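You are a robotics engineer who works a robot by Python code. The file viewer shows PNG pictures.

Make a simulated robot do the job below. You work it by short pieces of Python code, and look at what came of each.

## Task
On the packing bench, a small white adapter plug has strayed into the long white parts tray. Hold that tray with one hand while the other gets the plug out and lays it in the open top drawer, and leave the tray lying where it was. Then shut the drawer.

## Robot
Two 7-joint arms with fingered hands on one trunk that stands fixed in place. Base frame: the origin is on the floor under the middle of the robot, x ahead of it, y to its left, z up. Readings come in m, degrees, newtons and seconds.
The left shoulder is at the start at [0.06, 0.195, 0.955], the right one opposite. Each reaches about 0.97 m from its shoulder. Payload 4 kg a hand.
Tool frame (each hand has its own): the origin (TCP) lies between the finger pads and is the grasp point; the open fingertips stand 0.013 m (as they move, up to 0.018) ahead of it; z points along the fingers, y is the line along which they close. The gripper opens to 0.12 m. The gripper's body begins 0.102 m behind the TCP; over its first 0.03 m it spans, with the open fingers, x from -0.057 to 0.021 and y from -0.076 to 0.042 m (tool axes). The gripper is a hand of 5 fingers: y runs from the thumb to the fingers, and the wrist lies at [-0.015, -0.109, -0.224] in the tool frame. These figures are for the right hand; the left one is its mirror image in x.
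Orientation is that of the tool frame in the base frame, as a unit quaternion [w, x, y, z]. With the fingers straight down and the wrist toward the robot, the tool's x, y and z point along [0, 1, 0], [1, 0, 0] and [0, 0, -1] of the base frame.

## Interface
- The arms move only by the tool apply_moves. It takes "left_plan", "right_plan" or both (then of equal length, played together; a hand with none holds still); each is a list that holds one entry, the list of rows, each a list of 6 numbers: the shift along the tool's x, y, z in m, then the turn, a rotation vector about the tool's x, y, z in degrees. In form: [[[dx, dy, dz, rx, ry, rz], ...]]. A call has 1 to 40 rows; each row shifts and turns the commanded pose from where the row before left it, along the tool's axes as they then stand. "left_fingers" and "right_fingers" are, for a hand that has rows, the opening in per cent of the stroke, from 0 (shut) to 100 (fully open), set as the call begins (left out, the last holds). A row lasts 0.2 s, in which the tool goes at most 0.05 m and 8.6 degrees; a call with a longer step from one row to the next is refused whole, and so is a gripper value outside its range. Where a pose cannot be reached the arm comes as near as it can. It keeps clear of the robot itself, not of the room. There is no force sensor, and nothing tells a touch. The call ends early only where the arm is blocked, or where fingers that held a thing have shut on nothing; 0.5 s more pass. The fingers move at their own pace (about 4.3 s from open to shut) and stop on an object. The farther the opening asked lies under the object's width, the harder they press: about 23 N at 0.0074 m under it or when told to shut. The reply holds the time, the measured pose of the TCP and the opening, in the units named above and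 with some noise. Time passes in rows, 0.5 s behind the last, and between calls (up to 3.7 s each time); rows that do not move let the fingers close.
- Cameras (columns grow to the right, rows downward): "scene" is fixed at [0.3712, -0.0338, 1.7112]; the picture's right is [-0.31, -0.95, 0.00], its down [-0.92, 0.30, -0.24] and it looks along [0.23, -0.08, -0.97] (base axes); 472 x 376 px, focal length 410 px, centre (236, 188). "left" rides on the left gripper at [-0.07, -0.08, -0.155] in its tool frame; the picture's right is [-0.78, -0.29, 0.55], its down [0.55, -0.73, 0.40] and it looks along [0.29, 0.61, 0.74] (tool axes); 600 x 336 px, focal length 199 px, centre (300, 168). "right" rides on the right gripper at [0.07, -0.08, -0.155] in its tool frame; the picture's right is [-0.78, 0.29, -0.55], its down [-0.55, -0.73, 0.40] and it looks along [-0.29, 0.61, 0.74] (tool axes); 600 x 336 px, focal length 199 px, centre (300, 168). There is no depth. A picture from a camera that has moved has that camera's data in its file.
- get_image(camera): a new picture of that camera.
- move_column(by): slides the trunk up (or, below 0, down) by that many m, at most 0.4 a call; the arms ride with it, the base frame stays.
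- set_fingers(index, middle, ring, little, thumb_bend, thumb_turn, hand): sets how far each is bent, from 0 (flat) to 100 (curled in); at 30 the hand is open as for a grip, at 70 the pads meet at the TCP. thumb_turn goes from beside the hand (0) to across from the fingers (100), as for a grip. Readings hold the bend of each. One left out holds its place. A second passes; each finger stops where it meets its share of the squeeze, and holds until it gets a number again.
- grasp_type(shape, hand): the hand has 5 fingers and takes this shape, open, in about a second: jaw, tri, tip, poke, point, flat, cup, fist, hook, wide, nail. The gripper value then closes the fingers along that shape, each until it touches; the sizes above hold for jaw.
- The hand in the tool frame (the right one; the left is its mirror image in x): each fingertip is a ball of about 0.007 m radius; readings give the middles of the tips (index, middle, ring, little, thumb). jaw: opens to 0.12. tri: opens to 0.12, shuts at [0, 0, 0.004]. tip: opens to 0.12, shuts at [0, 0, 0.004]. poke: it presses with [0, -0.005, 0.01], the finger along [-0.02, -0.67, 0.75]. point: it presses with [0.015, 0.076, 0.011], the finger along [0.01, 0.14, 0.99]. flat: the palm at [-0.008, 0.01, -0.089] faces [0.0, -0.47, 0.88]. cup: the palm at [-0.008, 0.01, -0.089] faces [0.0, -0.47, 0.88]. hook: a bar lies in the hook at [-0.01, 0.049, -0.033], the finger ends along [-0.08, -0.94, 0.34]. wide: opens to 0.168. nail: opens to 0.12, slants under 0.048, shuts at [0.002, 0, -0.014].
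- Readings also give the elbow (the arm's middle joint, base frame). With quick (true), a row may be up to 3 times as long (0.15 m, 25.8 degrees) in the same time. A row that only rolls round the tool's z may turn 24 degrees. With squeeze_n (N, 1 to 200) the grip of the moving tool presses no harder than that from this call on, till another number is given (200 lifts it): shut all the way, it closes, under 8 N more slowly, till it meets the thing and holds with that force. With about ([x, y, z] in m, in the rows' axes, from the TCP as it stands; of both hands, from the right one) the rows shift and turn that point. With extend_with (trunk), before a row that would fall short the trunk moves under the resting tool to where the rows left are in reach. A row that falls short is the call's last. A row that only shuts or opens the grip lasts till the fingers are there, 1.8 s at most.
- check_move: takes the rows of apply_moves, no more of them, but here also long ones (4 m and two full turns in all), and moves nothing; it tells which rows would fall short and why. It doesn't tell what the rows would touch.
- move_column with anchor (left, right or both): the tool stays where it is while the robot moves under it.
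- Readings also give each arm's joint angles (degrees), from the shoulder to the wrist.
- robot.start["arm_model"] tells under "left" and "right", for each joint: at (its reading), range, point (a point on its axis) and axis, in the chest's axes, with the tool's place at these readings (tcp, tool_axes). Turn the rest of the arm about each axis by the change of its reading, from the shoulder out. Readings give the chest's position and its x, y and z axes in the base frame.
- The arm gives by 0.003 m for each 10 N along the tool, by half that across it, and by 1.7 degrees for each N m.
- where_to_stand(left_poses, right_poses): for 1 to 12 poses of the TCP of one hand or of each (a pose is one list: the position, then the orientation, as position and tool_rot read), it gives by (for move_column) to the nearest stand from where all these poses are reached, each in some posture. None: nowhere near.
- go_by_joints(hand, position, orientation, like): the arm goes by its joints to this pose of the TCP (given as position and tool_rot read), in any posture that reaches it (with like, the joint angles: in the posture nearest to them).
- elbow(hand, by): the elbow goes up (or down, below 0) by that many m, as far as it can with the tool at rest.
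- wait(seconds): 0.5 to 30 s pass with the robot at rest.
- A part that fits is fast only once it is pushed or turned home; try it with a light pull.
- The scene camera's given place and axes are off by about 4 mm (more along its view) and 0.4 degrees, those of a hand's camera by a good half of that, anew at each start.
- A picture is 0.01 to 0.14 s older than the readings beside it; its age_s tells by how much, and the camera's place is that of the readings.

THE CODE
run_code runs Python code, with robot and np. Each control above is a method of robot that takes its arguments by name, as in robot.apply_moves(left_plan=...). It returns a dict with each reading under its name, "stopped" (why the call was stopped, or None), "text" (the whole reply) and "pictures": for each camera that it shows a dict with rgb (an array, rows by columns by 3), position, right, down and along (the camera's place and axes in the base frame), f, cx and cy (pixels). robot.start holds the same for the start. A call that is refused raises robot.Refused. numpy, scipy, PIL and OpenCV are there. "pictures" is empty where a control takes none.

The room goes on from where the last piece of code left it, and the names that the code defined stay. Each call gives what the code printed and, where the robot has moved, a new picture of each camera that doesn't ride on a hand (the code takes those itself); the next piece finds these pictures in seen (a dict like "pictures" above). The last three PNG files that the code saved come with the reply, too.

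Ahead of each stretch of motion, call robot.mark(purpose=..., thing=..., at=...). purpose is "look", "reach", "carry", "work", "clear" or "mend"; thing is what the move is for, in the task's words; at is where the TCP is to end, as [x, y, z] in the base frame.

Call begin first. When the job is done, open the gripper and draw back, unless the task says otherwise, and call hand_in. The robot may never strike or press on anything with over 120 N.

Request:
begin()

```text
The code runs in /workdir/runs/start0.
time: 0.0
left_position: [0.5723, 0.174, 0.9695]
left_tool_rot: [-0.001, 0.707, 0.707, 0.0]
left_gripper_width: 0.1198
left_shape: jaw
left_bend: [30.0, 30.0, 30.0, 30.0, 30.0, 97.0]
left_fingertips: [[-0.0066, 0.0674, 0.0054], [0.0106, 0.0676, 0.0047], [0.0274, 0.0683, 0.0], [0.0437, 0.0693, -0.0187], [-0.0005, -0.0673, 0.0015]]
left_joint angles: [-11.1, 4.8, 7.1, 119.4, -53.0, 34.8, 50.5]
left_elbow: [0.1244, 0.3, 1.286]
right_position: [0.5185, -0.2637, 0.9967]
right_tool_rot: [-0.001, 0.707, 0.707, 0.0]
right_gripper_width: 0.1197
right_shape: jaw
right_bend: [30.0, 30.0, 30.0, 30.0, 30.0, 97.0]
right_fingertips: [[0.0061, 0.0668, 0.0053], [-0.0107, 0.0669, 0.0053], [-0.0282, 0.0681, 0.0003], [-0.0428, 0.0687, -0.0179], [-0.0002, -0.0668, 0.0023]]
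right_joint angles: [3.5, -7.6, 12.7, 121.8, -36.5, 35.3, 27.4]
right_elbow: [0.0511, -0.306, 1.29]
trunk travel left (down, up): [-0.377, 0.213]
chest position: [0.001, -0.0003, 0.9553]
chest axes: [[1.0, 0.0002, -0.0012], [-0.0002, 1.0, 0.0002], [0.0012, -0.0002, 1.0]]
at 0 s; pictures: scene
```

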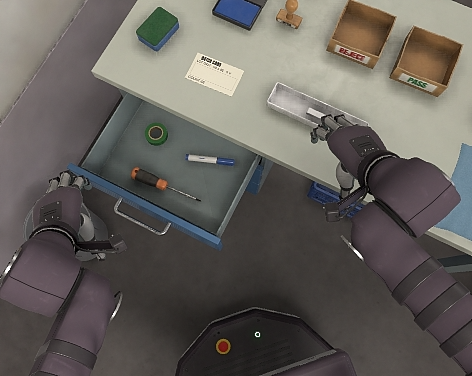

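```python
from PIL import Image
import json
print(robot.start.keys())
print(robot.start['arm_model'])
def save(p,name,scale=2,crop=None):
    im=Image.fromarray(np.asarray(p['rgb']).astype(np.uint8))
    if crop: im=im.crop(crop)
    im=im.resize((int(im.width*scale),int(im.height*scale)),Image.LANCZOS); im.save(name)
P={}
for c in ['scene','left','right']:
    r=robot.get_image(camera=c); p=r['pictures'][c]; P[c]=p
    print({k:v for k,v in p.items() if k!='rgb'})
    save(p,c+'.png',2.5)
print(r['text'])
```

```text
dict_keys(['stopped', 'text', 'time', 'left_position', 'left_tool_rot', 'left_gripper_width', 'left_shape', 'left_bend', 'left_fingertips', 'left_joint angles', 'left_elbow', 'right_position', 'right_tool_rot', 'right_gripper_width', 'right_shape', 'right_bend', 'right_fingertips', 'right_joint angles', 'right_elbow', 'trunk travel left (down, up)', 'chest position', 'chest axes', 'pictures', 'arm_model'])
{'left': {'at': [-11.11, 4.78, 7.08, 119.41, -52.97, 34.8, 50.46], 'range': [[-129.0, 129.0], [-84.0, 118.0], [-147.0, 147.0], [2.0, 147.0], [-164.0, 164.0], [-115.0, 115.0], [-172.0, 172.0]], 'point': [[0.059, 0.1378, -0.1558], [0.0588, 0.1948, 0.0003], [0.0674, 0.2293, 0.0999], [0.1229, 0.2978, 0.3332], [0.2319, 0.2528, 0.3153], [0.4606, 0.1883, 0.2406], [0.5028, 0.1883, 0.1848]], 'axis': [[-0.0011, 0.343, 0.9393], [0.1931, 0.9217, -0.3364], [-0.0806, -0.3268, -0.9417], [0.3122, 0.8889, -0.3352], [-0.785, 0.4401, 0.436], [0.6151, 0.6368, 0.4649], [-0.603, 0.0001, 0.7978]], 'slides': [False, False, False, False, False, False, False], 'tcp': [0.5696, 0.1732, 0.0171], 'tool_axes': [[-0.0002, 1.0, -0.0002], [1.0, 0.0002, 0.0014], [0.0014, -0.0002, -1.0]]}, 'right': {'at': [3.51, -7.57, 12.71, 121.8, -36.47, 35.3, 27.36], 'range': [[-129.0, 129.0], [-84.0,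 118.0], [-147.0, 147.0], [2.0, 147.0], [-164.0, 164.0], [-115.0, 115.0], [-172.0, 172.0]], 'point': [[0.059, -0.1375, -0.1557], [0.0588, -0.1945, 0.0004], [0.0448, -0.2296, 0.0991], [0.049, -0.3075, 0.336], [0.1662, -0.2859, 0.3308], [0.4068, -0.2797, 0.2666], [0.449, -0.2797, 0.2107]], 'axis': [[0.0011, 0.3428, -0.9394], [0.0608, 0.9377, 0.3422], [-0.1327, -0.3322, 0.9339], [-0.1584, 0.9372, 0.3109], [0.9015, 0.2657, -0.3417], [-0.3668, 0.8881, -0.2771], [0.6029, 0.0, -0.7978]], 'slides': [False, False, False, False, False, False, False], 'tcp': [0.5157, -0.2647, 0.0431], 'tool_axes': [[-0.0001, 1.0, -0.0001], [1.0, 0.0001, 0.0013], [0.0013, -0.0001, -1.0]]}}
{'position': array([ 0.3712, -0.0338,  1.7112]), 'right': array([-0.3101, -0.9507,  0.    ]), 'down': array([-0.9218,  0.3007, -0.2448]), 'along': array([ 0.2327, -0.0759, -0.9696]), 'f': 410.3, 'cx': 236.0, 'cy': 188.0, 'age_s': 0.023}
{'position': array([0.4933, 0.1039, 1.1254]), 'right': array([-0.2901, -0.7851, -0.5473]), 'down': array([-0.7362,  0.5484, -0.3965]), 'along': array([ 0.6114,  0.2878, -0.7372]), 'f': 199.1, 'cx': 300.0, 'cy': 168.0, 'age_s': 0.033}
{'position': array([ 0.4387, -0.1944,  1.1521]), 'right': array([ 0.2897, -0.7859,  0.5463]), 'down': array([-0.736 , -0.5478, -0.3978]), 'along': array([ 0.6119, -0.2868, -0.7371]), 'f': 199.1, 'cx': 300.0, 'cy': 168.0, 'age_s': 0.029}
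taken
at 0 s; pictures: scene.png, left.png, right.png
```

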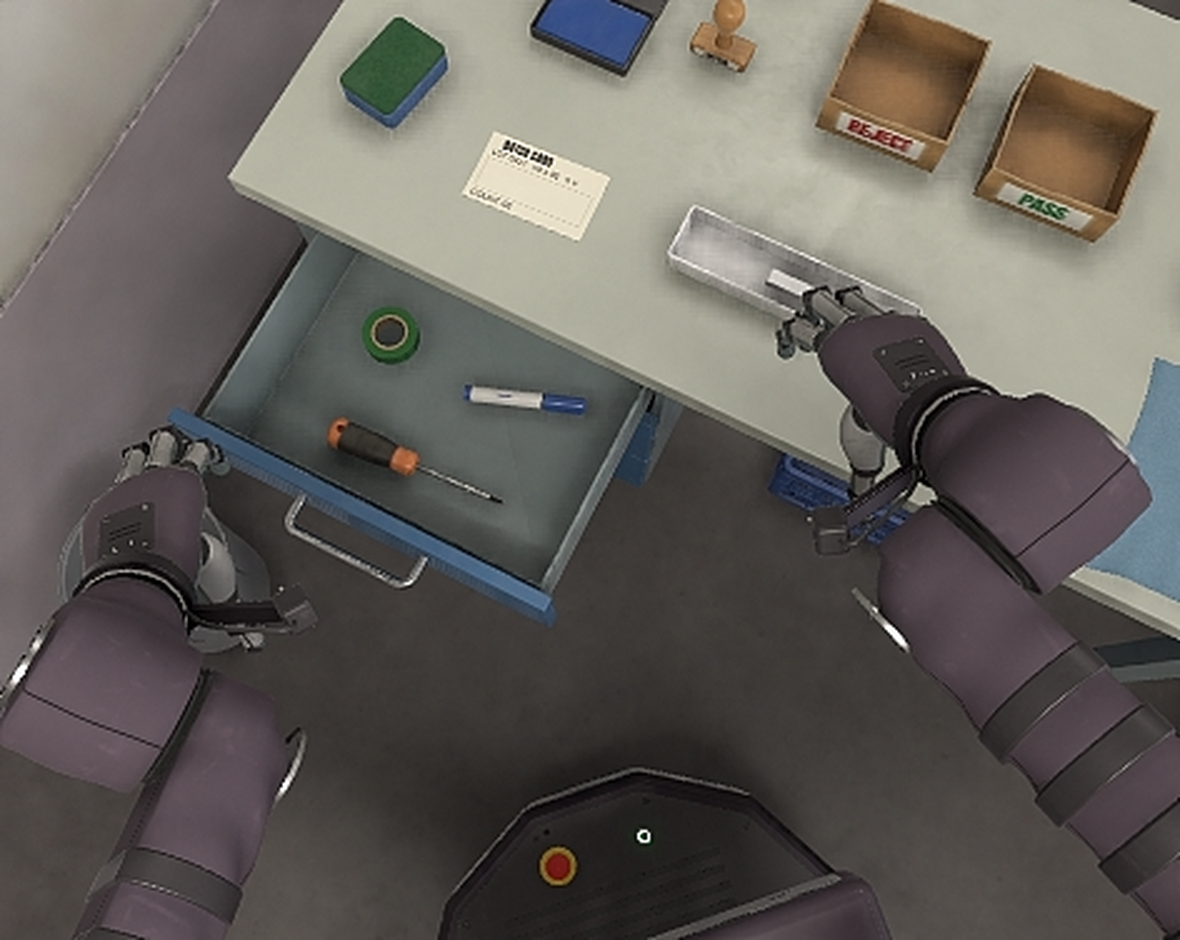

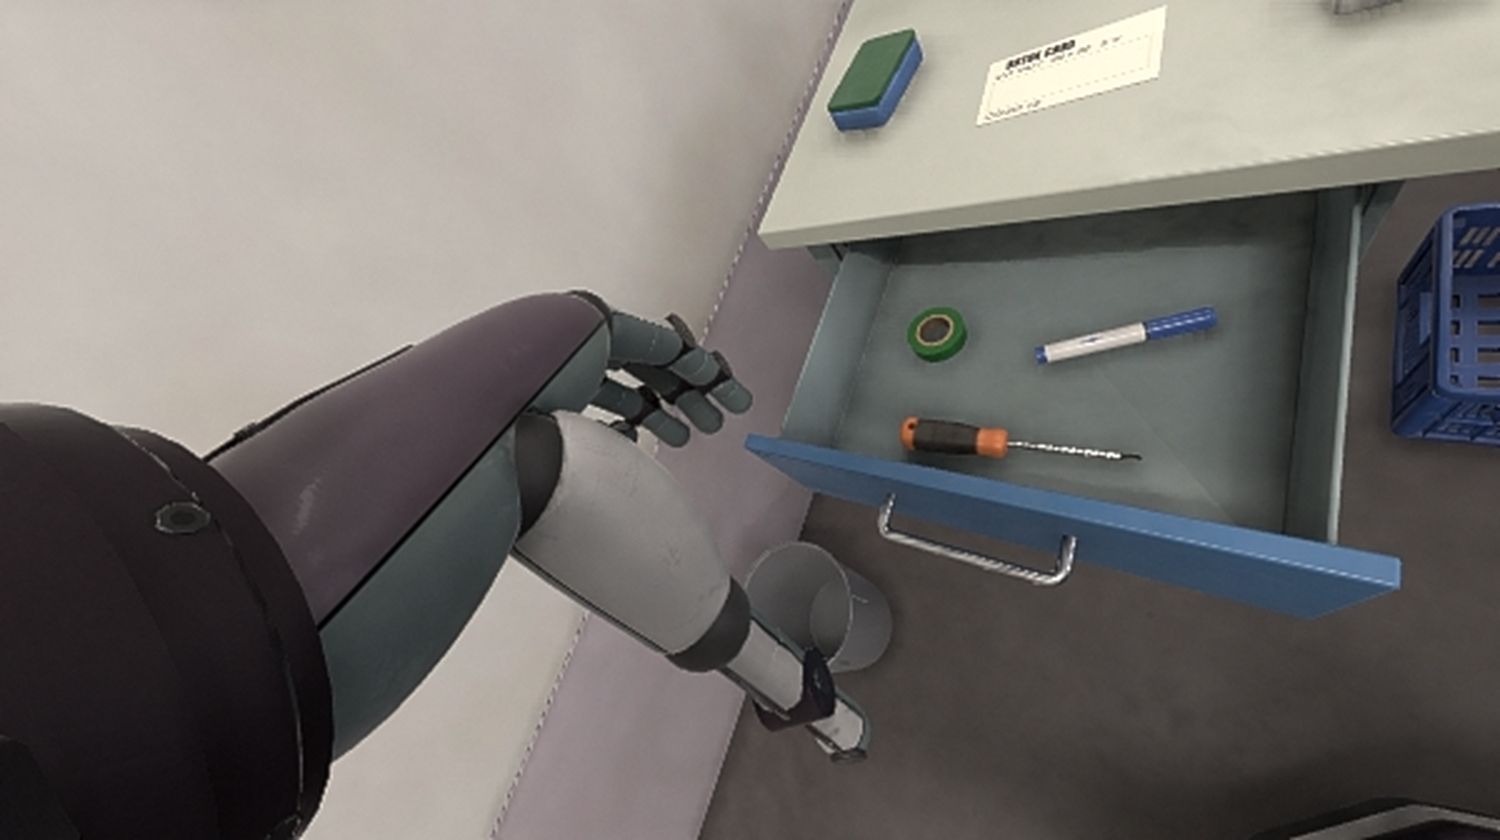

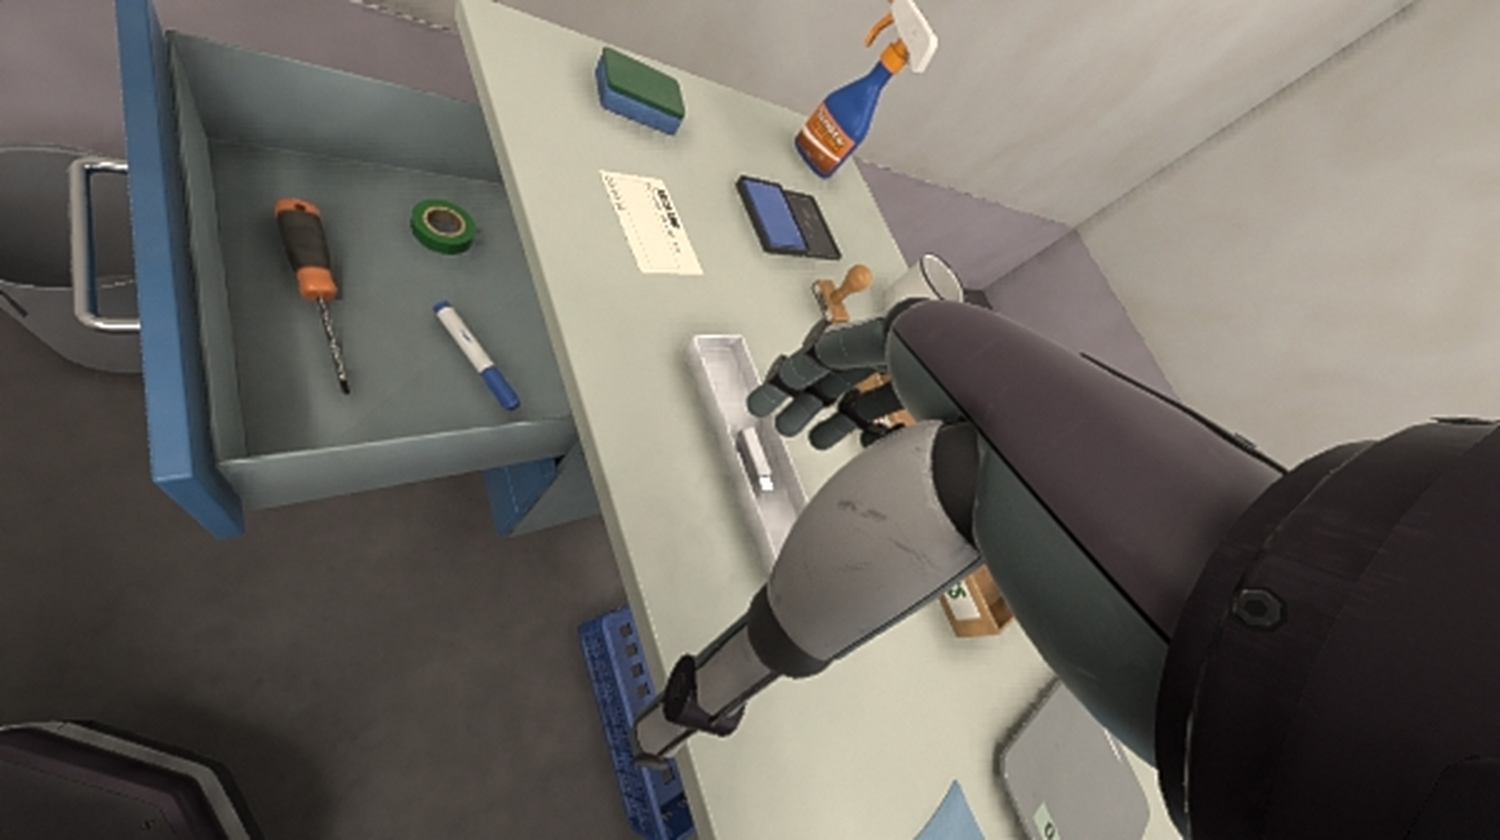

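```python
def avg(c,n=8):
    ims=[]
    for i in range(n):
        p=robot.get_image(camera=c)['pictures'][c]; ims.append(np.asarray(p['rgb']).astype(float))
    p=dict(p); p['rgb']=np.mean(ims,0); return p
for c in P: P[c]=avg(c)
P0=dict(P)
from PIL import ImageDraw
def zoom(p,name,crop,scale=8,step=10,pts=None,gain=None):
    a=np.asarray(p['rgb']).astype(float)
    if gain: a=np.clip((a-gain[0])*255/(gain[1]-gain[0]),0,255)
    im=Image.fromarray(a.astype(np.uint8)).crop(crop)
    im=im.resize((im.width*scale,im.height*scale),Image.BICUBIC)
    d=ImageDraw.Draw(im)
    for x in range((crop[0]//step+1)*step,crop[2],step):
        X=(x-crop[0])*scale; d.line([(X,0),(X,8)],fill=(255,0,0)); d.text((X+2,8),str(x),fill=(255,0,0))
    for y in range((crop[1]//step+1)*step,crop[3],step):
        Y=(y-crop[1])*scale; d.line([(0,Y),(8,Y)],fill=(255,0,0)); d.text((10,Y-5),str(y),fill=(255,0,0))
    if pts is not None:
        for u,v in pts:
            X=(u-crop[0])*scale;Y=(v-crop[1])*scale; d.ellipse([X-2,Y-2,X+2,Y+2],fill=(255,0,0))
    im.save(name)
zoom(P['scene'],'a.png',(255,70,385,160),10)
zoom(P['right'],'b.png',(255,120,355,240),10)
```

```text
at 0 s; pictures: a.png, b.png
```

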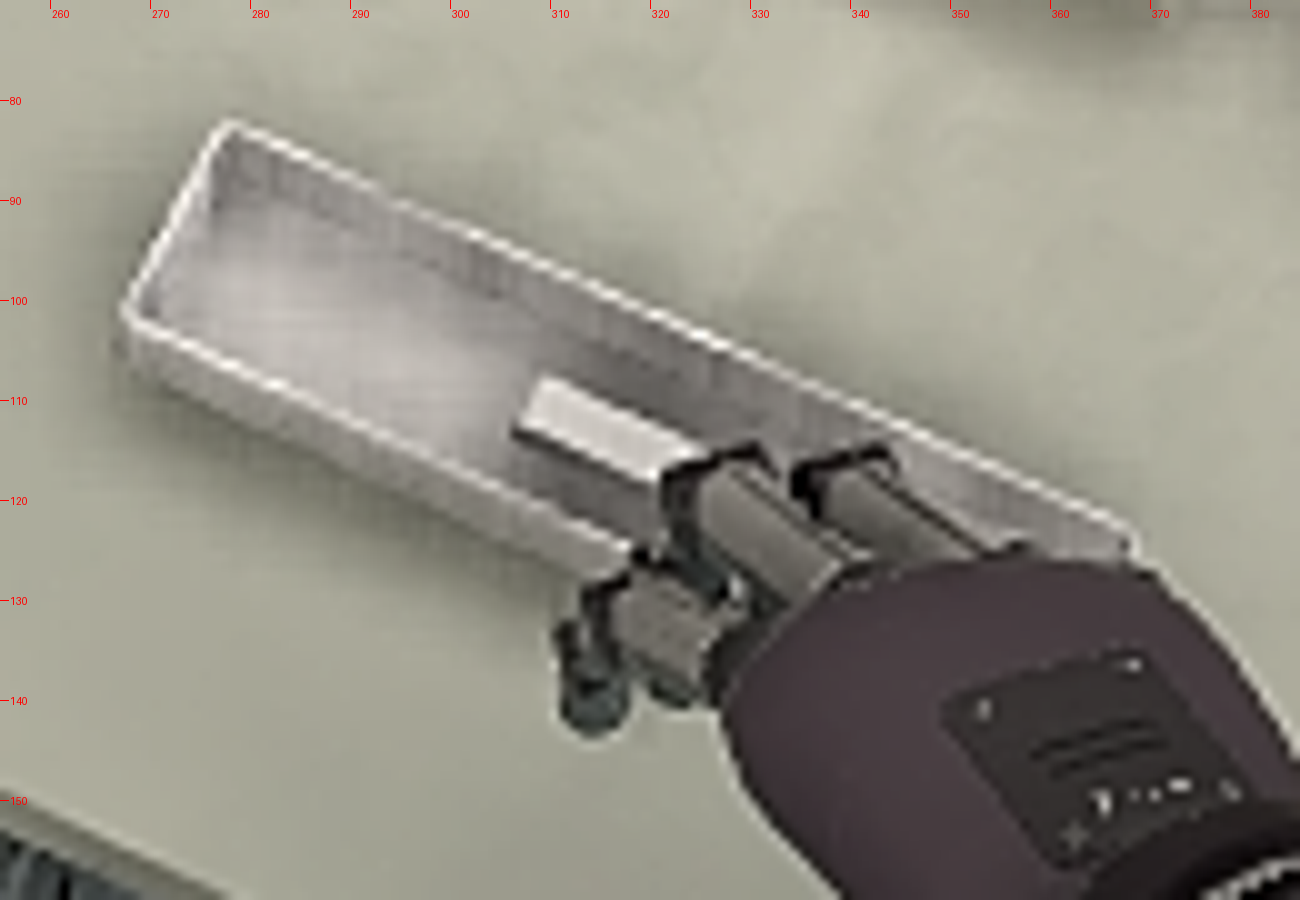

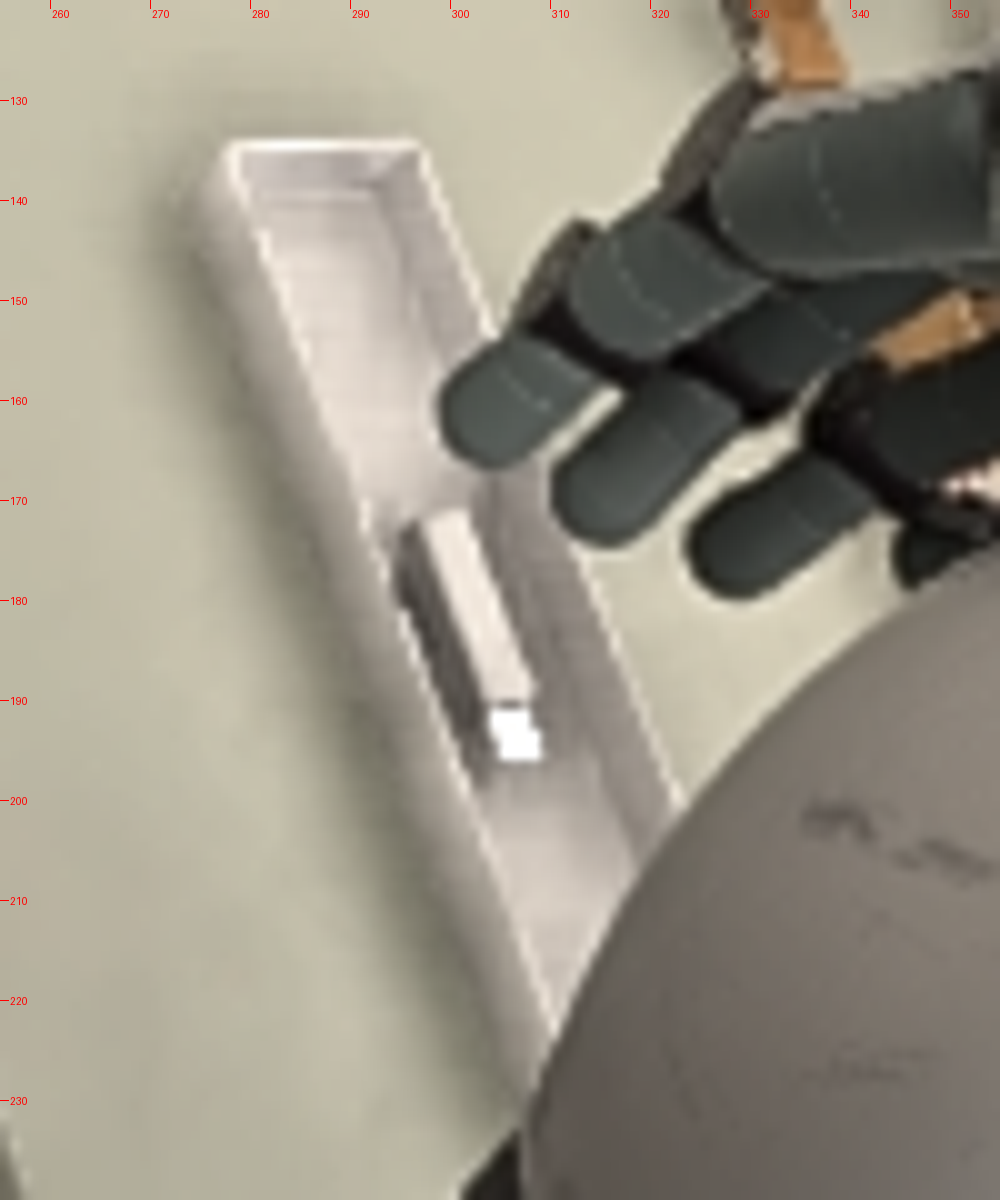

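```python
zoom(P['scene'],'a.png',(55,40,275,260),5,20)
zoom(P['right'],'b.png',(15,0,295,230),5,20)
zoom(P['left'],'c.png',(290,0,580,260),5,20)
```

```text
at 0 s; pictures: a.png, b.png, c.png
```

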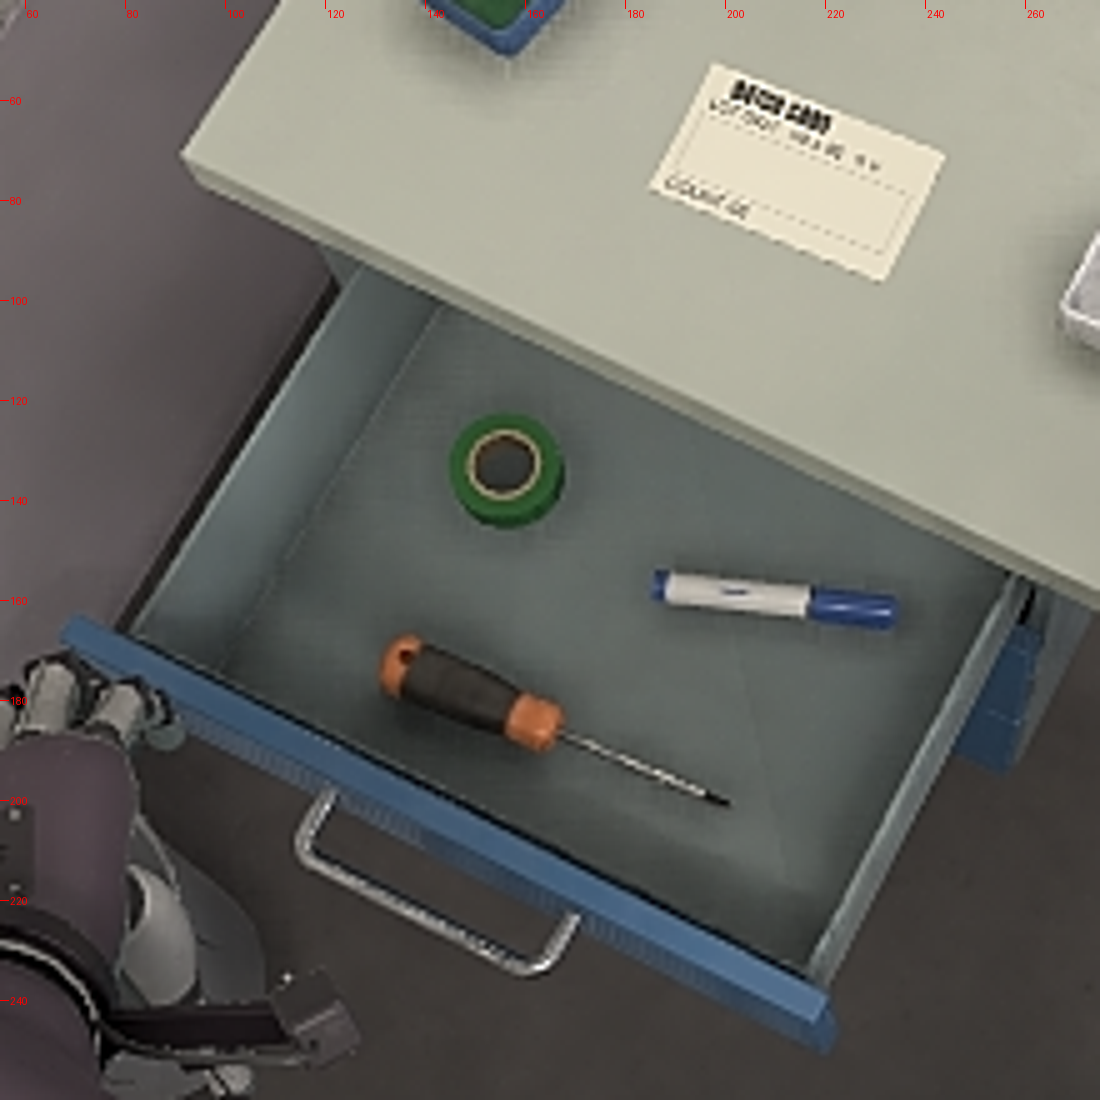

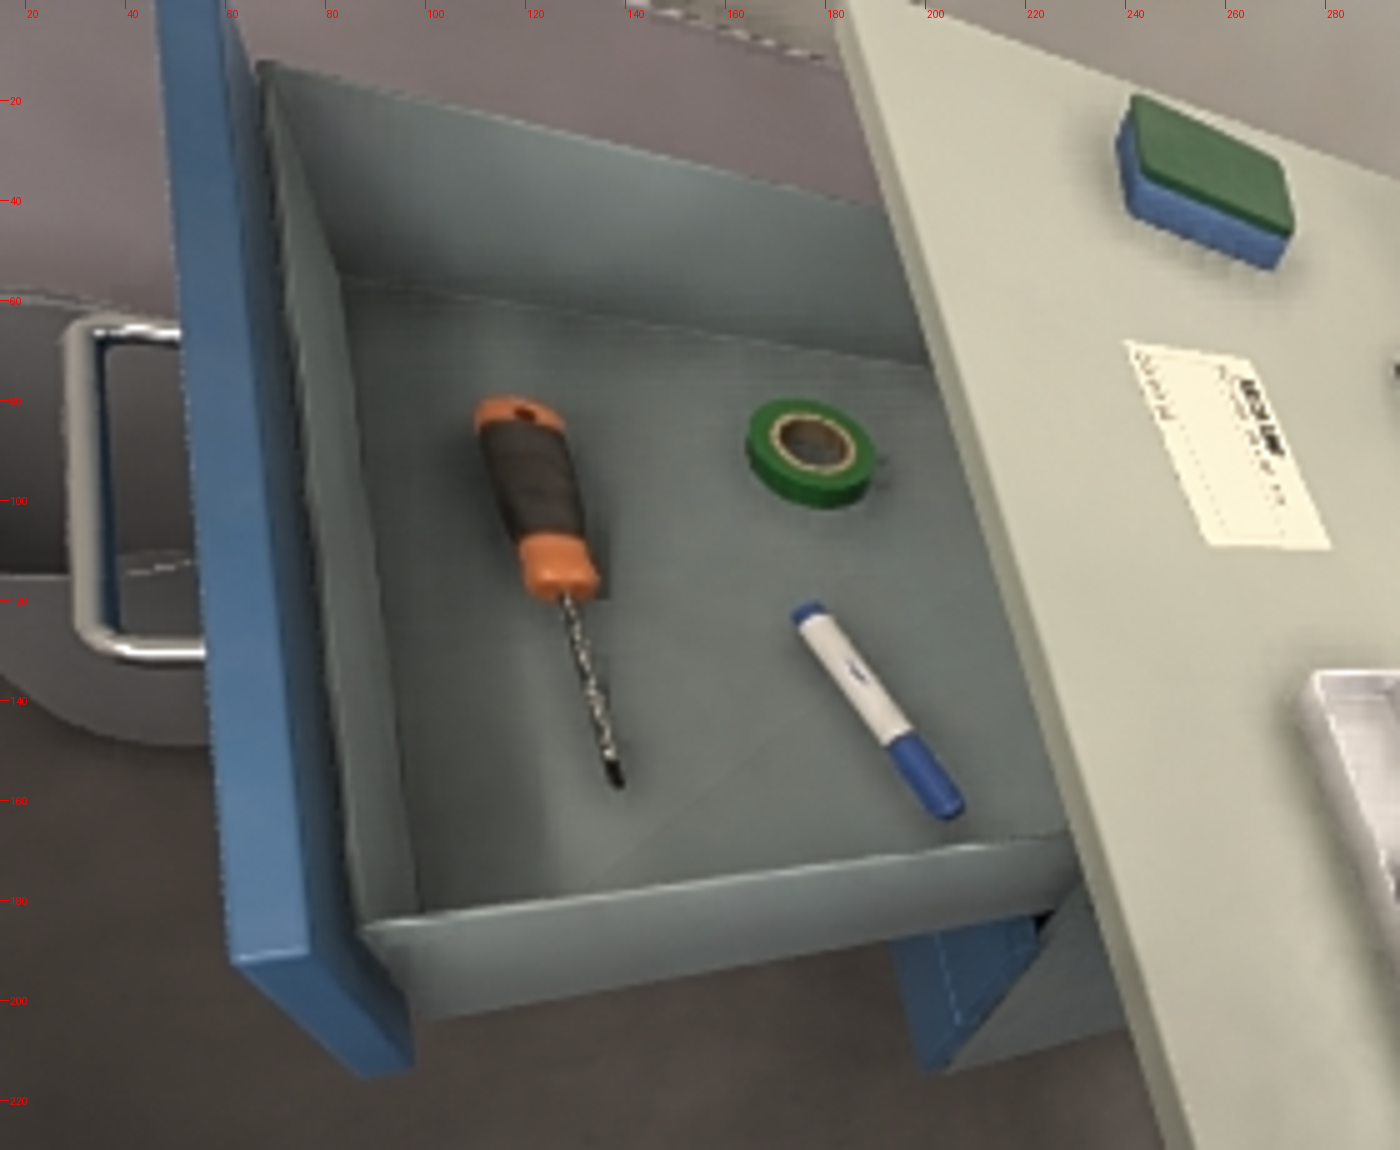

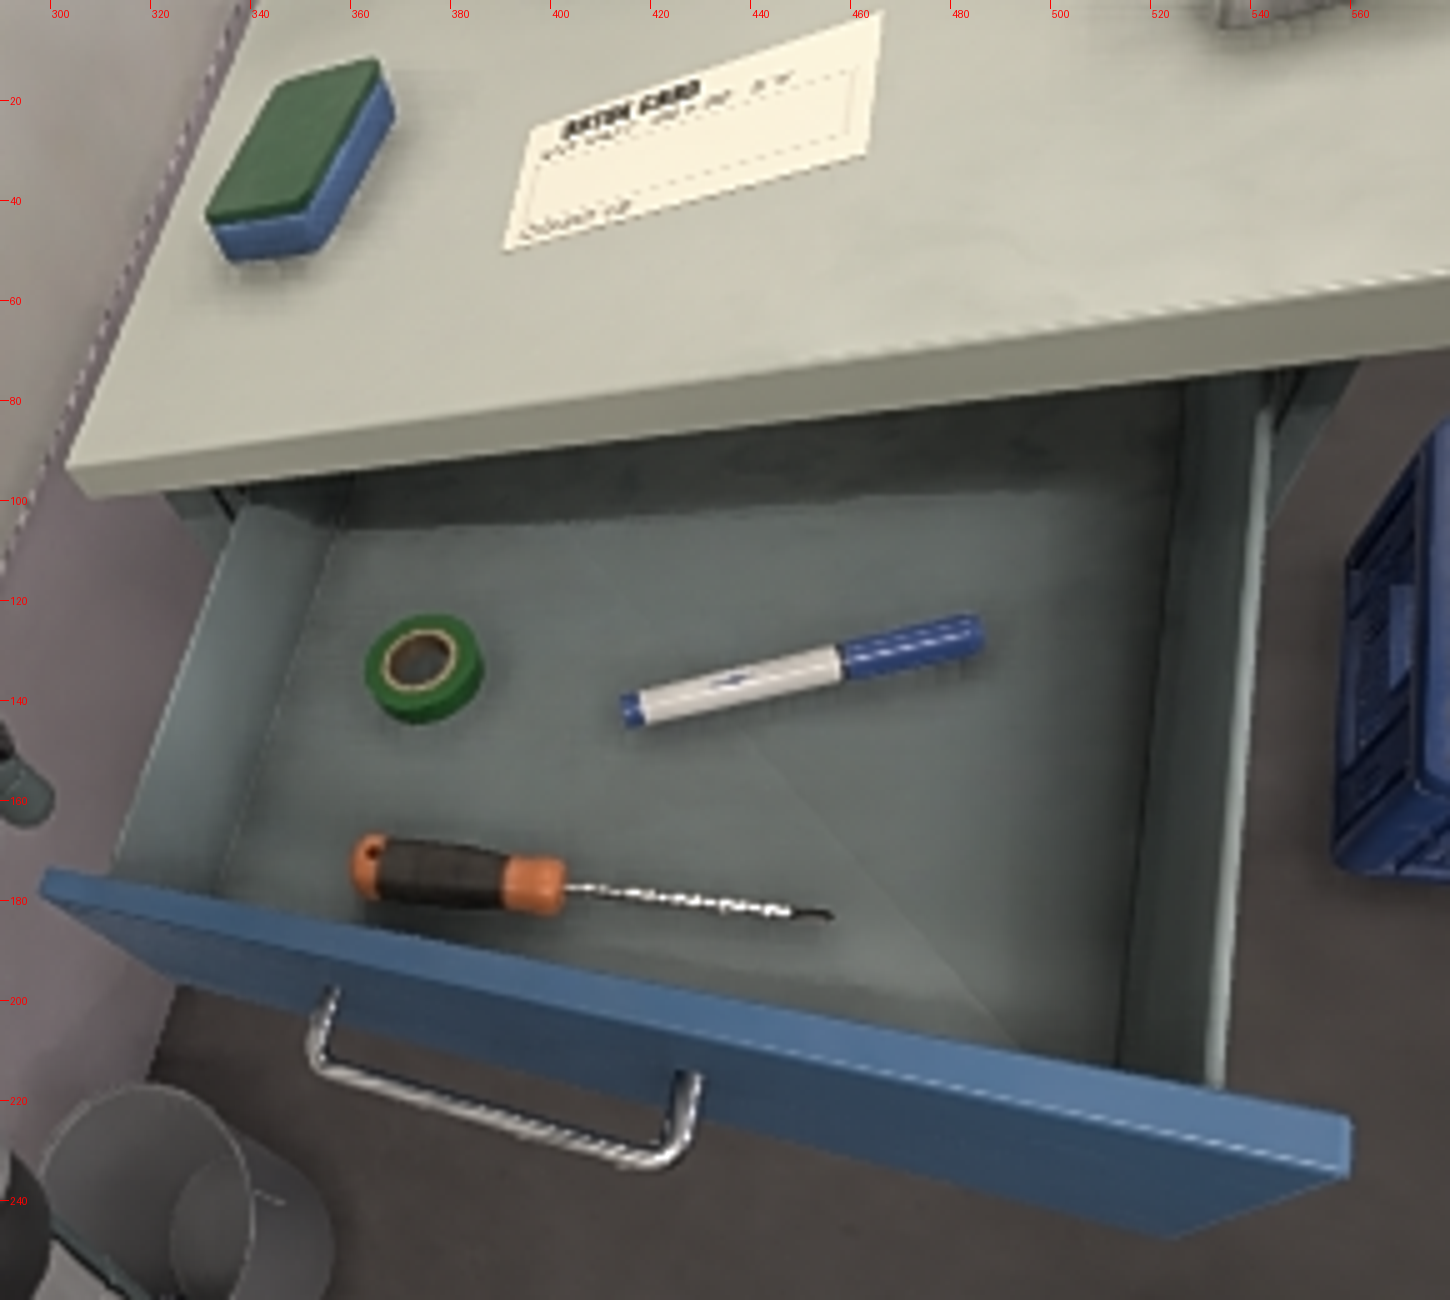

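```python
np.set_printoptions(precision=4,suppress=True,linewidth=160)
def ray(p,uv):
    d=p['along']+p['right']*(uv[0]-p['cx'])/p['f']+p['down']*(uv[1]-p['cy'])/p['f']
    return np.array(p['position']),d/np.linalg.norm(d)
def proj(p,X):
    d=np.array(X)-p['position']; z=d@p['along']
    return np.array([p['cx']+p['f']*(d@p['right'])/z,p['cy']+p['f']*(d@p['down'])/z])
def tri(obs):
    A=np.zeros((3,3));b=np.zeros(3)
    for p,uv in obs:
        o,d=ray(p,uv); M=np.eye(3)-np.outer(d,d); A+=M;b+=M@o
    X=np.linalg.solve(A,b)
    return X,[np.round(proj(p,X)-uv,1).tolist() for p,uv in obs]
def onz(p,uv,z):
    o,d=ray(p,uv); return o+d*(z-o[2])/d[2]
S=lambda x,y:('scene',(55+x/5,40+y/5)); Rr=lambda x,y:('right',(15+x/5,y/5)); Ll=lambda x,y:('left',(290+x/5,y/5))
LM={
'card_fl':[S(713,62),Rr(1249,359),Ll(531,129)],
'card_fr':[S(946,156),Rr(1332,549),Ll(886,11)],
'card_nr':[S(884,282),Rr(1210,545),Ll(867,152)],
'card_nl':[S(648,188),Rr(1124,341),Ll(502,251)],
'bench_corner':[S(181,154),Ll(67,467)],
'bench_corner_low':[S(199,184),Ll(90,498)],
'tape':[S(504,464),Rr(812,443),Ll(420,660)],
'sd_tip':[S(732,804),Rr(620,788),Ll(834,915)],
'sd_hole':[S(407,655),Rr(525,413),Ll(373,852)],
'marker_mid':[S(809,603),Rr(900,740),Ll(841,663)],
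'front_top_nr':[S(815,1021),Rr(232,962),Ll(1348,1172)],
'front_top_fr':[S(829,993),Rr(304,953),Ll(1350,1118)],
'front_top_nl':[S(60,637),Ll(41,893)],
'front_bot_nr':[S(827,1054),Rr(362,1079),Ll(1172,1240)],
'handle_l':[S(304,850),Rr(86,330),Ll(318,1062)],
'handle_r':[S(534,968),Rr(98,645),Ll(670,1158)],
'handle_r_root':[S(574,915),Ll(691,1074)],
'floor_nl':[Rr(342,275),S(210,686)],
'tray_nl':[('scene',(267.5,101.3)),('right',(278.0,134.5))],
'tray_fl':[('scene',(277.8,82.2)),('right',(296.7,134.5))],
'plug_fl':[('scene',(309.3,107.4)),('right',(301.8,170.8))],
'plug_nl':[('scene',(306.8,112.1)),('right',(296.8,171.3))],
}
for k,o in LM.items():
    print(k,*tri([(P[c],uv) for c,uv in o]))
```

```text
card_fl [ 0.9637 -0.1253  0.7845] [[0.4, -0.8], [-0.6, -0.5], [0.7, 0.4]]
card_fr [ 0.8764 -0.2214  0.7847] [[0.4, -0.8], [-0.6, -0.5], [0.9, 0.5]]
card_nr [ 0.82   -0.1701  0.7855] [[0.3, -0.8], [-0.7, -0.4], [0.8, 0.4]]
card_nl [ 0.906  -0.0743  0.7845] [[0.5, -0.9], [-0.7, -0.6], [0.6, 0.6]]
bench_corner [0.9929 0.1438 0.7871] [[0.4, -0.0], [-0.3, 0.1]]
bench_corner_low [0.9897 0.1439 0.7629] [[0.2, 0.0], [-0.1, 0.1]]
tape [0.8556 0.0452 0.628 ] [[0.3, -0.7], [-0.4, -0.4], [0.3, 0.6]]
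sd_tip [ 0.6312 -0.019   0.6152] [[-0.0, -0.7], [-0.3, 0.0], [0.5, 0.6]]
sd_hole [0.7598 0.1246 0.64  ] [[0.0, -0.8], [-0.5, -0.2], [0.4, 0.5]]
marker_mid [ 0.7263 -0.0944  0.6202] [[0.4, -0.7], [-0.5, -0.3], [0.3, 0.6]]
front_top_nr [ 0.4884 -0.0281  0.7449] [[0.2, -0.8], [0.1, -0.3], [0.8, 1.8]]
front_top_fr [ 0.4983 -0.0379  0.7444] [[0.1, -0.4], [0.3, -0.4], [0.7, 1.4]]
front_top_nl [0.7804 0.2671 0.7488] [[0.5, -0.2], [-0.3, 0.3]]
front_bot_nr [ 0.4879 -0.0279  0.5925] [[0.2, -0.8], [-0.4, 0.2], [0.2, 1.0]]
handle_l [0.6597 0.1944 0.6835] [[0.1, -0.7], [-0.6, -0.0], [0.2, 0.5]]
handle_r [0.563  0.0965 0.6884] [[0.9, -0.5], [-0.1, -0.5], [-0.6, 1.1]]
handle_r_root [0.582  0.0718 0.6983] [[-0.3, -0.8], [0.8, 1.0]]
floor_nl [0.7876 0.2381 0.6088] [[-1.1, 0.2], [0.1, -0.7]]
tray_nl [ 0.768  -0.2437  0.8097] [[0.4, -0.3], [-0.5, -0.2]]
tray_fl [ 0.8087 -0.2849  0.8078] [[0.6, -0.3], [-0.6, -0.3]]
plug_fl [ 0.7241 -0.3354  0.8036] [[0.6, -0.1], [-0.5, -0.3]]
plug_nl [ 0.7149 -0.3251  0.8028] [[0.3, -0.1], [-0.3, -0.2]]
at 0 s; pictures: none, as the robot has not moved
```

```python
from scipy.spatial.transform import Rotation as Rot
def q2R(q): return Rot.from_quat([q[1],q[2],q[3],q[0]]).as_matrix()
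def R2q(R):
    q=Rot.from_matrix(R).as_quat(); return [float(q[3]),float(q[0]),float(q[1]),float(q[2])]
st=robot.start
def pose(r,h): return np.array(r[h+'_position'],float),q2R(r[h+'_tool_rot'])
pL,RL=pose(st,'left'); pR,RR=pose(st,'right')
tips=[proj(P['left'],pL+RL@np.array(t)) for t in st['left_fingertips']]
zoom(P['left'],'a.png',(190,100,370,320),6,10,pts=tips)
tips=[proj(P['scene'],pL+RL@np.array(t)) for t in st['left_fingertips']]+[proj(P['scene'],P['left']['position'])]
zoom(P['scene'],'b.png',(0,160,150,320),8,10,pts=tips)
tips=[proj(P['scene'],pR+RR@np.array(t)) for t in st['right_fingertips']]+[proj(P['scene'],P['right']['position'])]
zoom(P['scene'],'c.png',(300,100,470,270),7,10,pts=tips)
print(onz(P['scene'],(368.6,123.5),0.808),onz(P['scene'],(277.8,82.2),0.808),onz(P['scene'],(267.5,101.3),0.808))
for uv in [(296.8,171.3),(301.8,170.8),(303.8,190.2),(308.7,190),(305.3,196),(309.3,196)]: print(onz(P['right'],uv,0.799))
```

```text
[ 0.6403 -0.4513  0.808 ] [ 0.8084 -0.2832  0.808 ] [ 0.7684 -0.2428  0.808 ]
[ 0.7179 -0.3273  0.799 ]
[ 0.7279 -0.3388  0.799 ]
[ 0.6839 -0.3606  0.799 ]
[ 0.692  -0.3724  0.799 ]
[ 0.6728 -0.3689  0.799 ]
[ 0.6788 -0.3787  0.799 ]
at 0 s; pictures: a.png, b.png, c.png
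```

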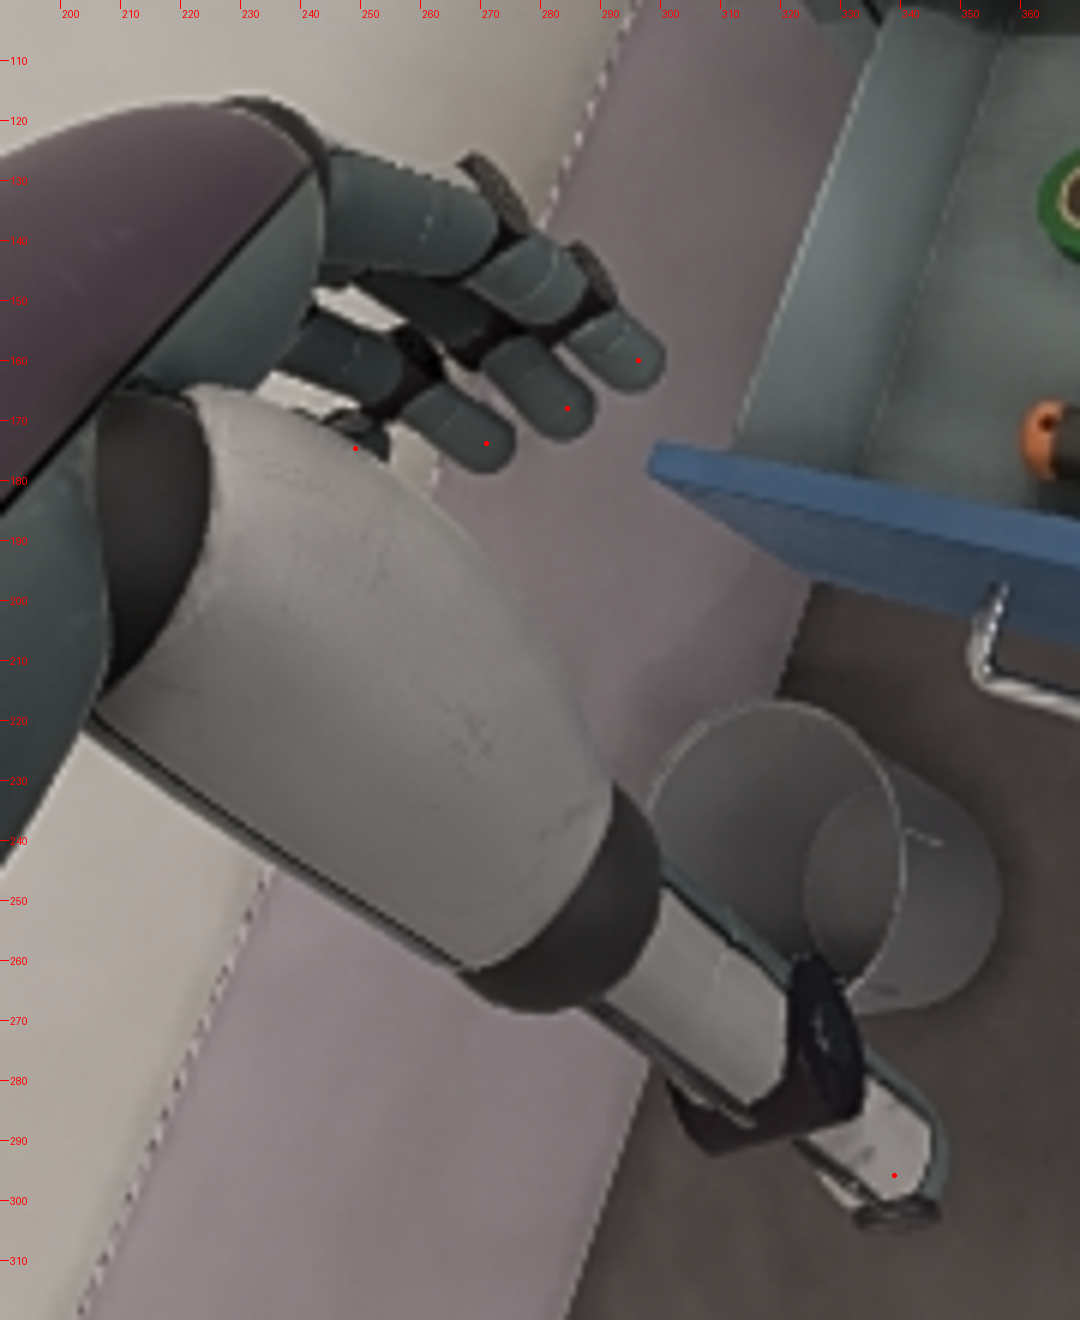

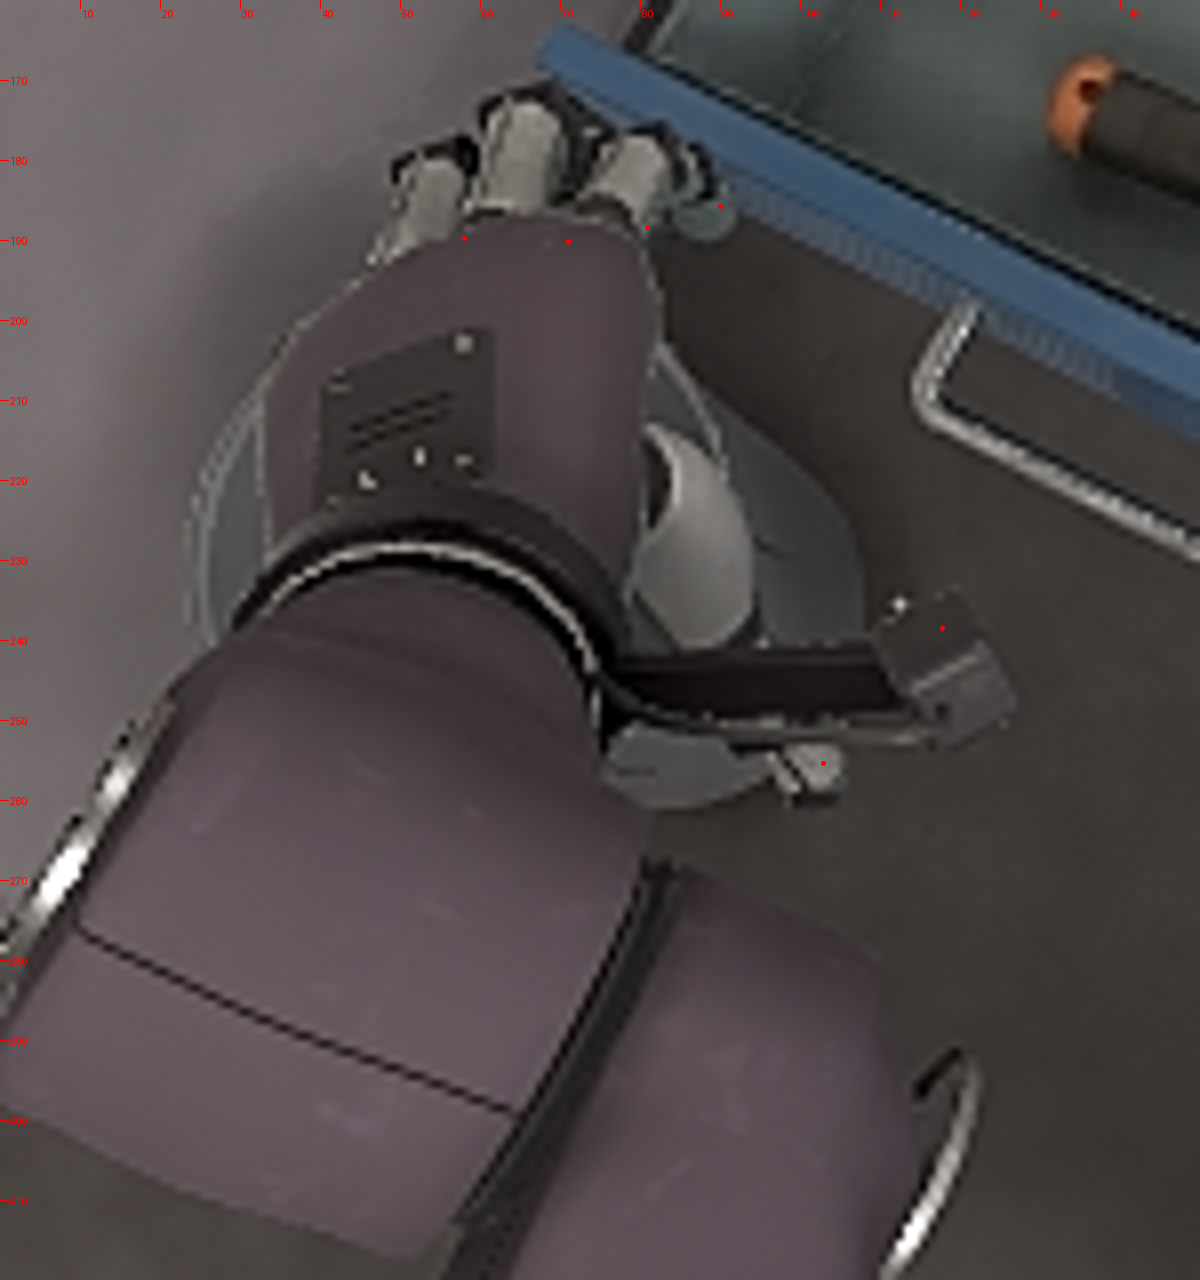

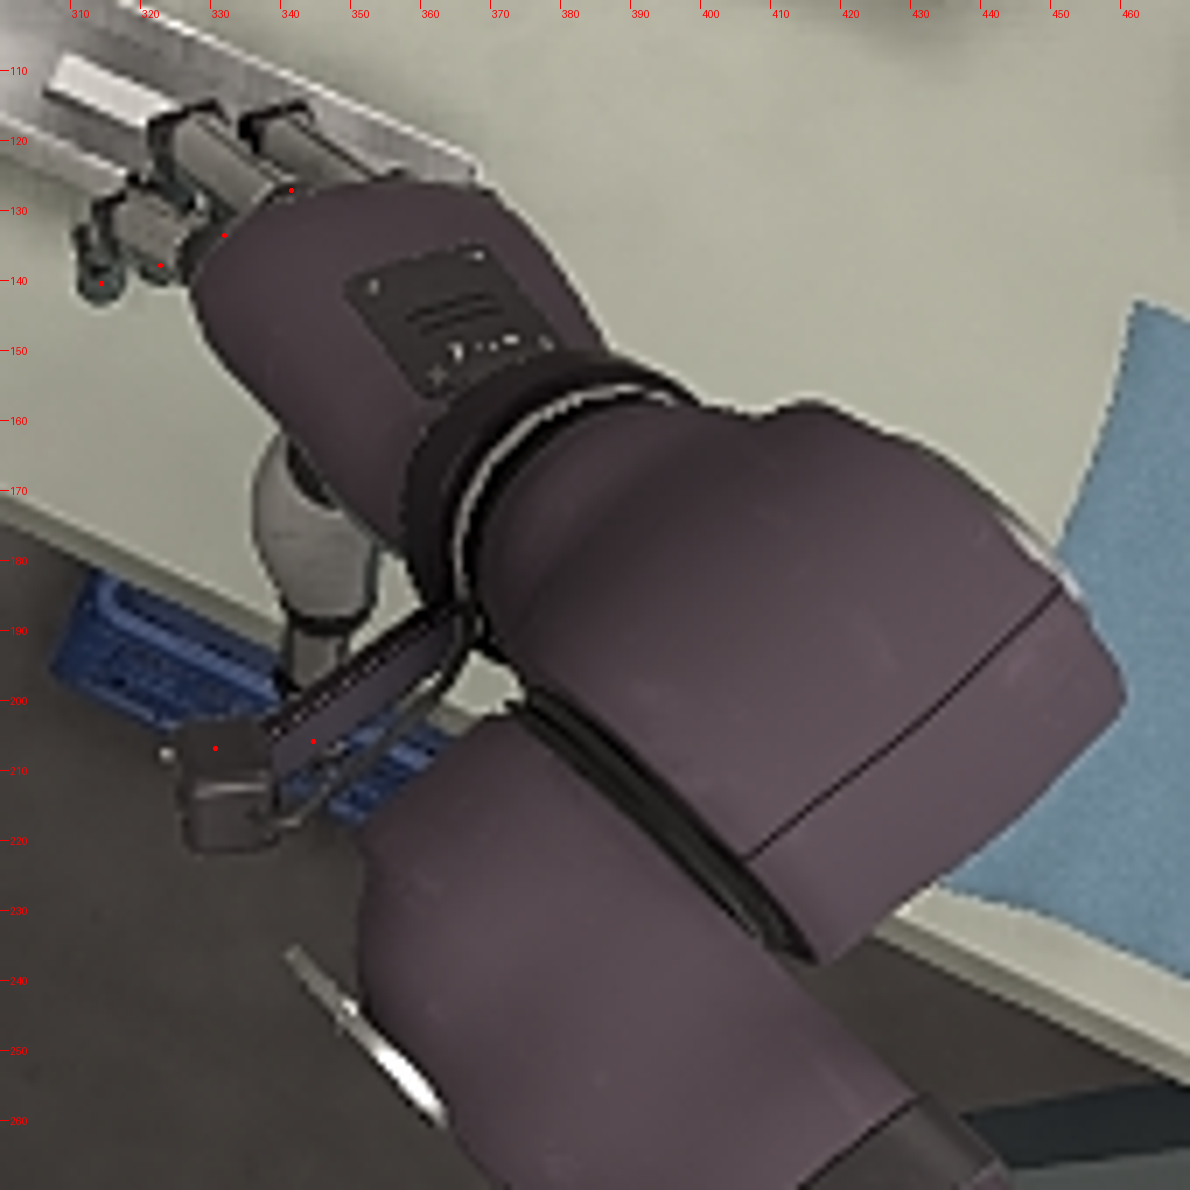

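```python
ez=np.array([0,0,1.])
U=np.array([1,1,0])/2**.5; N=np.array([1,-1,0])/2**.5
def frame(y,z):
    y=np.array(y,float);z=np.array(z,float); y/=np.linalg.norm(y); z=z-y*(y@z); z/=np.linalg.norm(z)
    return np.column_stack([np.cross(y,z),y,z])
def rot(ax,deg): return Rot.from_rotvec(np.array(ax,float)/np.linalg.norm(ax)*np.radians(deg)).as_matrix()
plug=np.array([0.700,-0.353,0.797])
for sgn in (1,-1):
  for th in (20,25,30,35,40,45,50):
    R=frame(sgn*U,-ez*np.cos(np.radians(th))+N*np.sin(np.radians(th)))
    w=plug+R@np.array([0.015,-0.109,-0.224])
    r=robot.where_to_stand(left_poses=[list(map(float,plug))+R2q(R)])
    print(sgn,th,w,np.linalg.norm((w-[0.06,0.195,0])[:2]).round(3),r['text'][:150].replace('\n',' '))
print(r.keys())
```

```text
1 20 [ 0.5588 -0.3659  1.0024] 0.751 by: None
1 25 [ 0.5464 -0.3535  0.9937] 0.733 by: None
1 30 [ 0.5345 -0.3417  0.9835] 0.716 by: None
1 35 [ 0.5234 -0.3305  0.9719] 0.701 by: None
1 40 [ 0.513  -0.3201  0.959 ] 0.686 by: 0.0
1 45 [ 0.5034 -0.3106  0.9448] 0.672 by: 0.0
1 50 [ 0.4948 -0.3019  0.9295] 0.66 by: 0.0
-1 20 [ 0.7329 -0.2317  1.0126] 0.797 by: None
-1 25 [ 0.7197 -0.2186  1.0064] 0.779 by: None
-1 30 [ 0.7071 -0.2059  0.9985] 0.761 by: None
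-1 35 [ 0.6949 -0.1938  0.9891] 0.744 by: None
-1 40 [ 0.6834 -0.1822  0.9782] 0.729 by: None
-1 45 [ 0.6726 -0.1714  0.966 ] 0.714 by: None
-1 50 [ 0.6626 -0.1614  0.9525] 0.7 by: None
dict_keys(['stopped', 'text', 'by', 'pictures'])
at 0 s; pictures: scene
```

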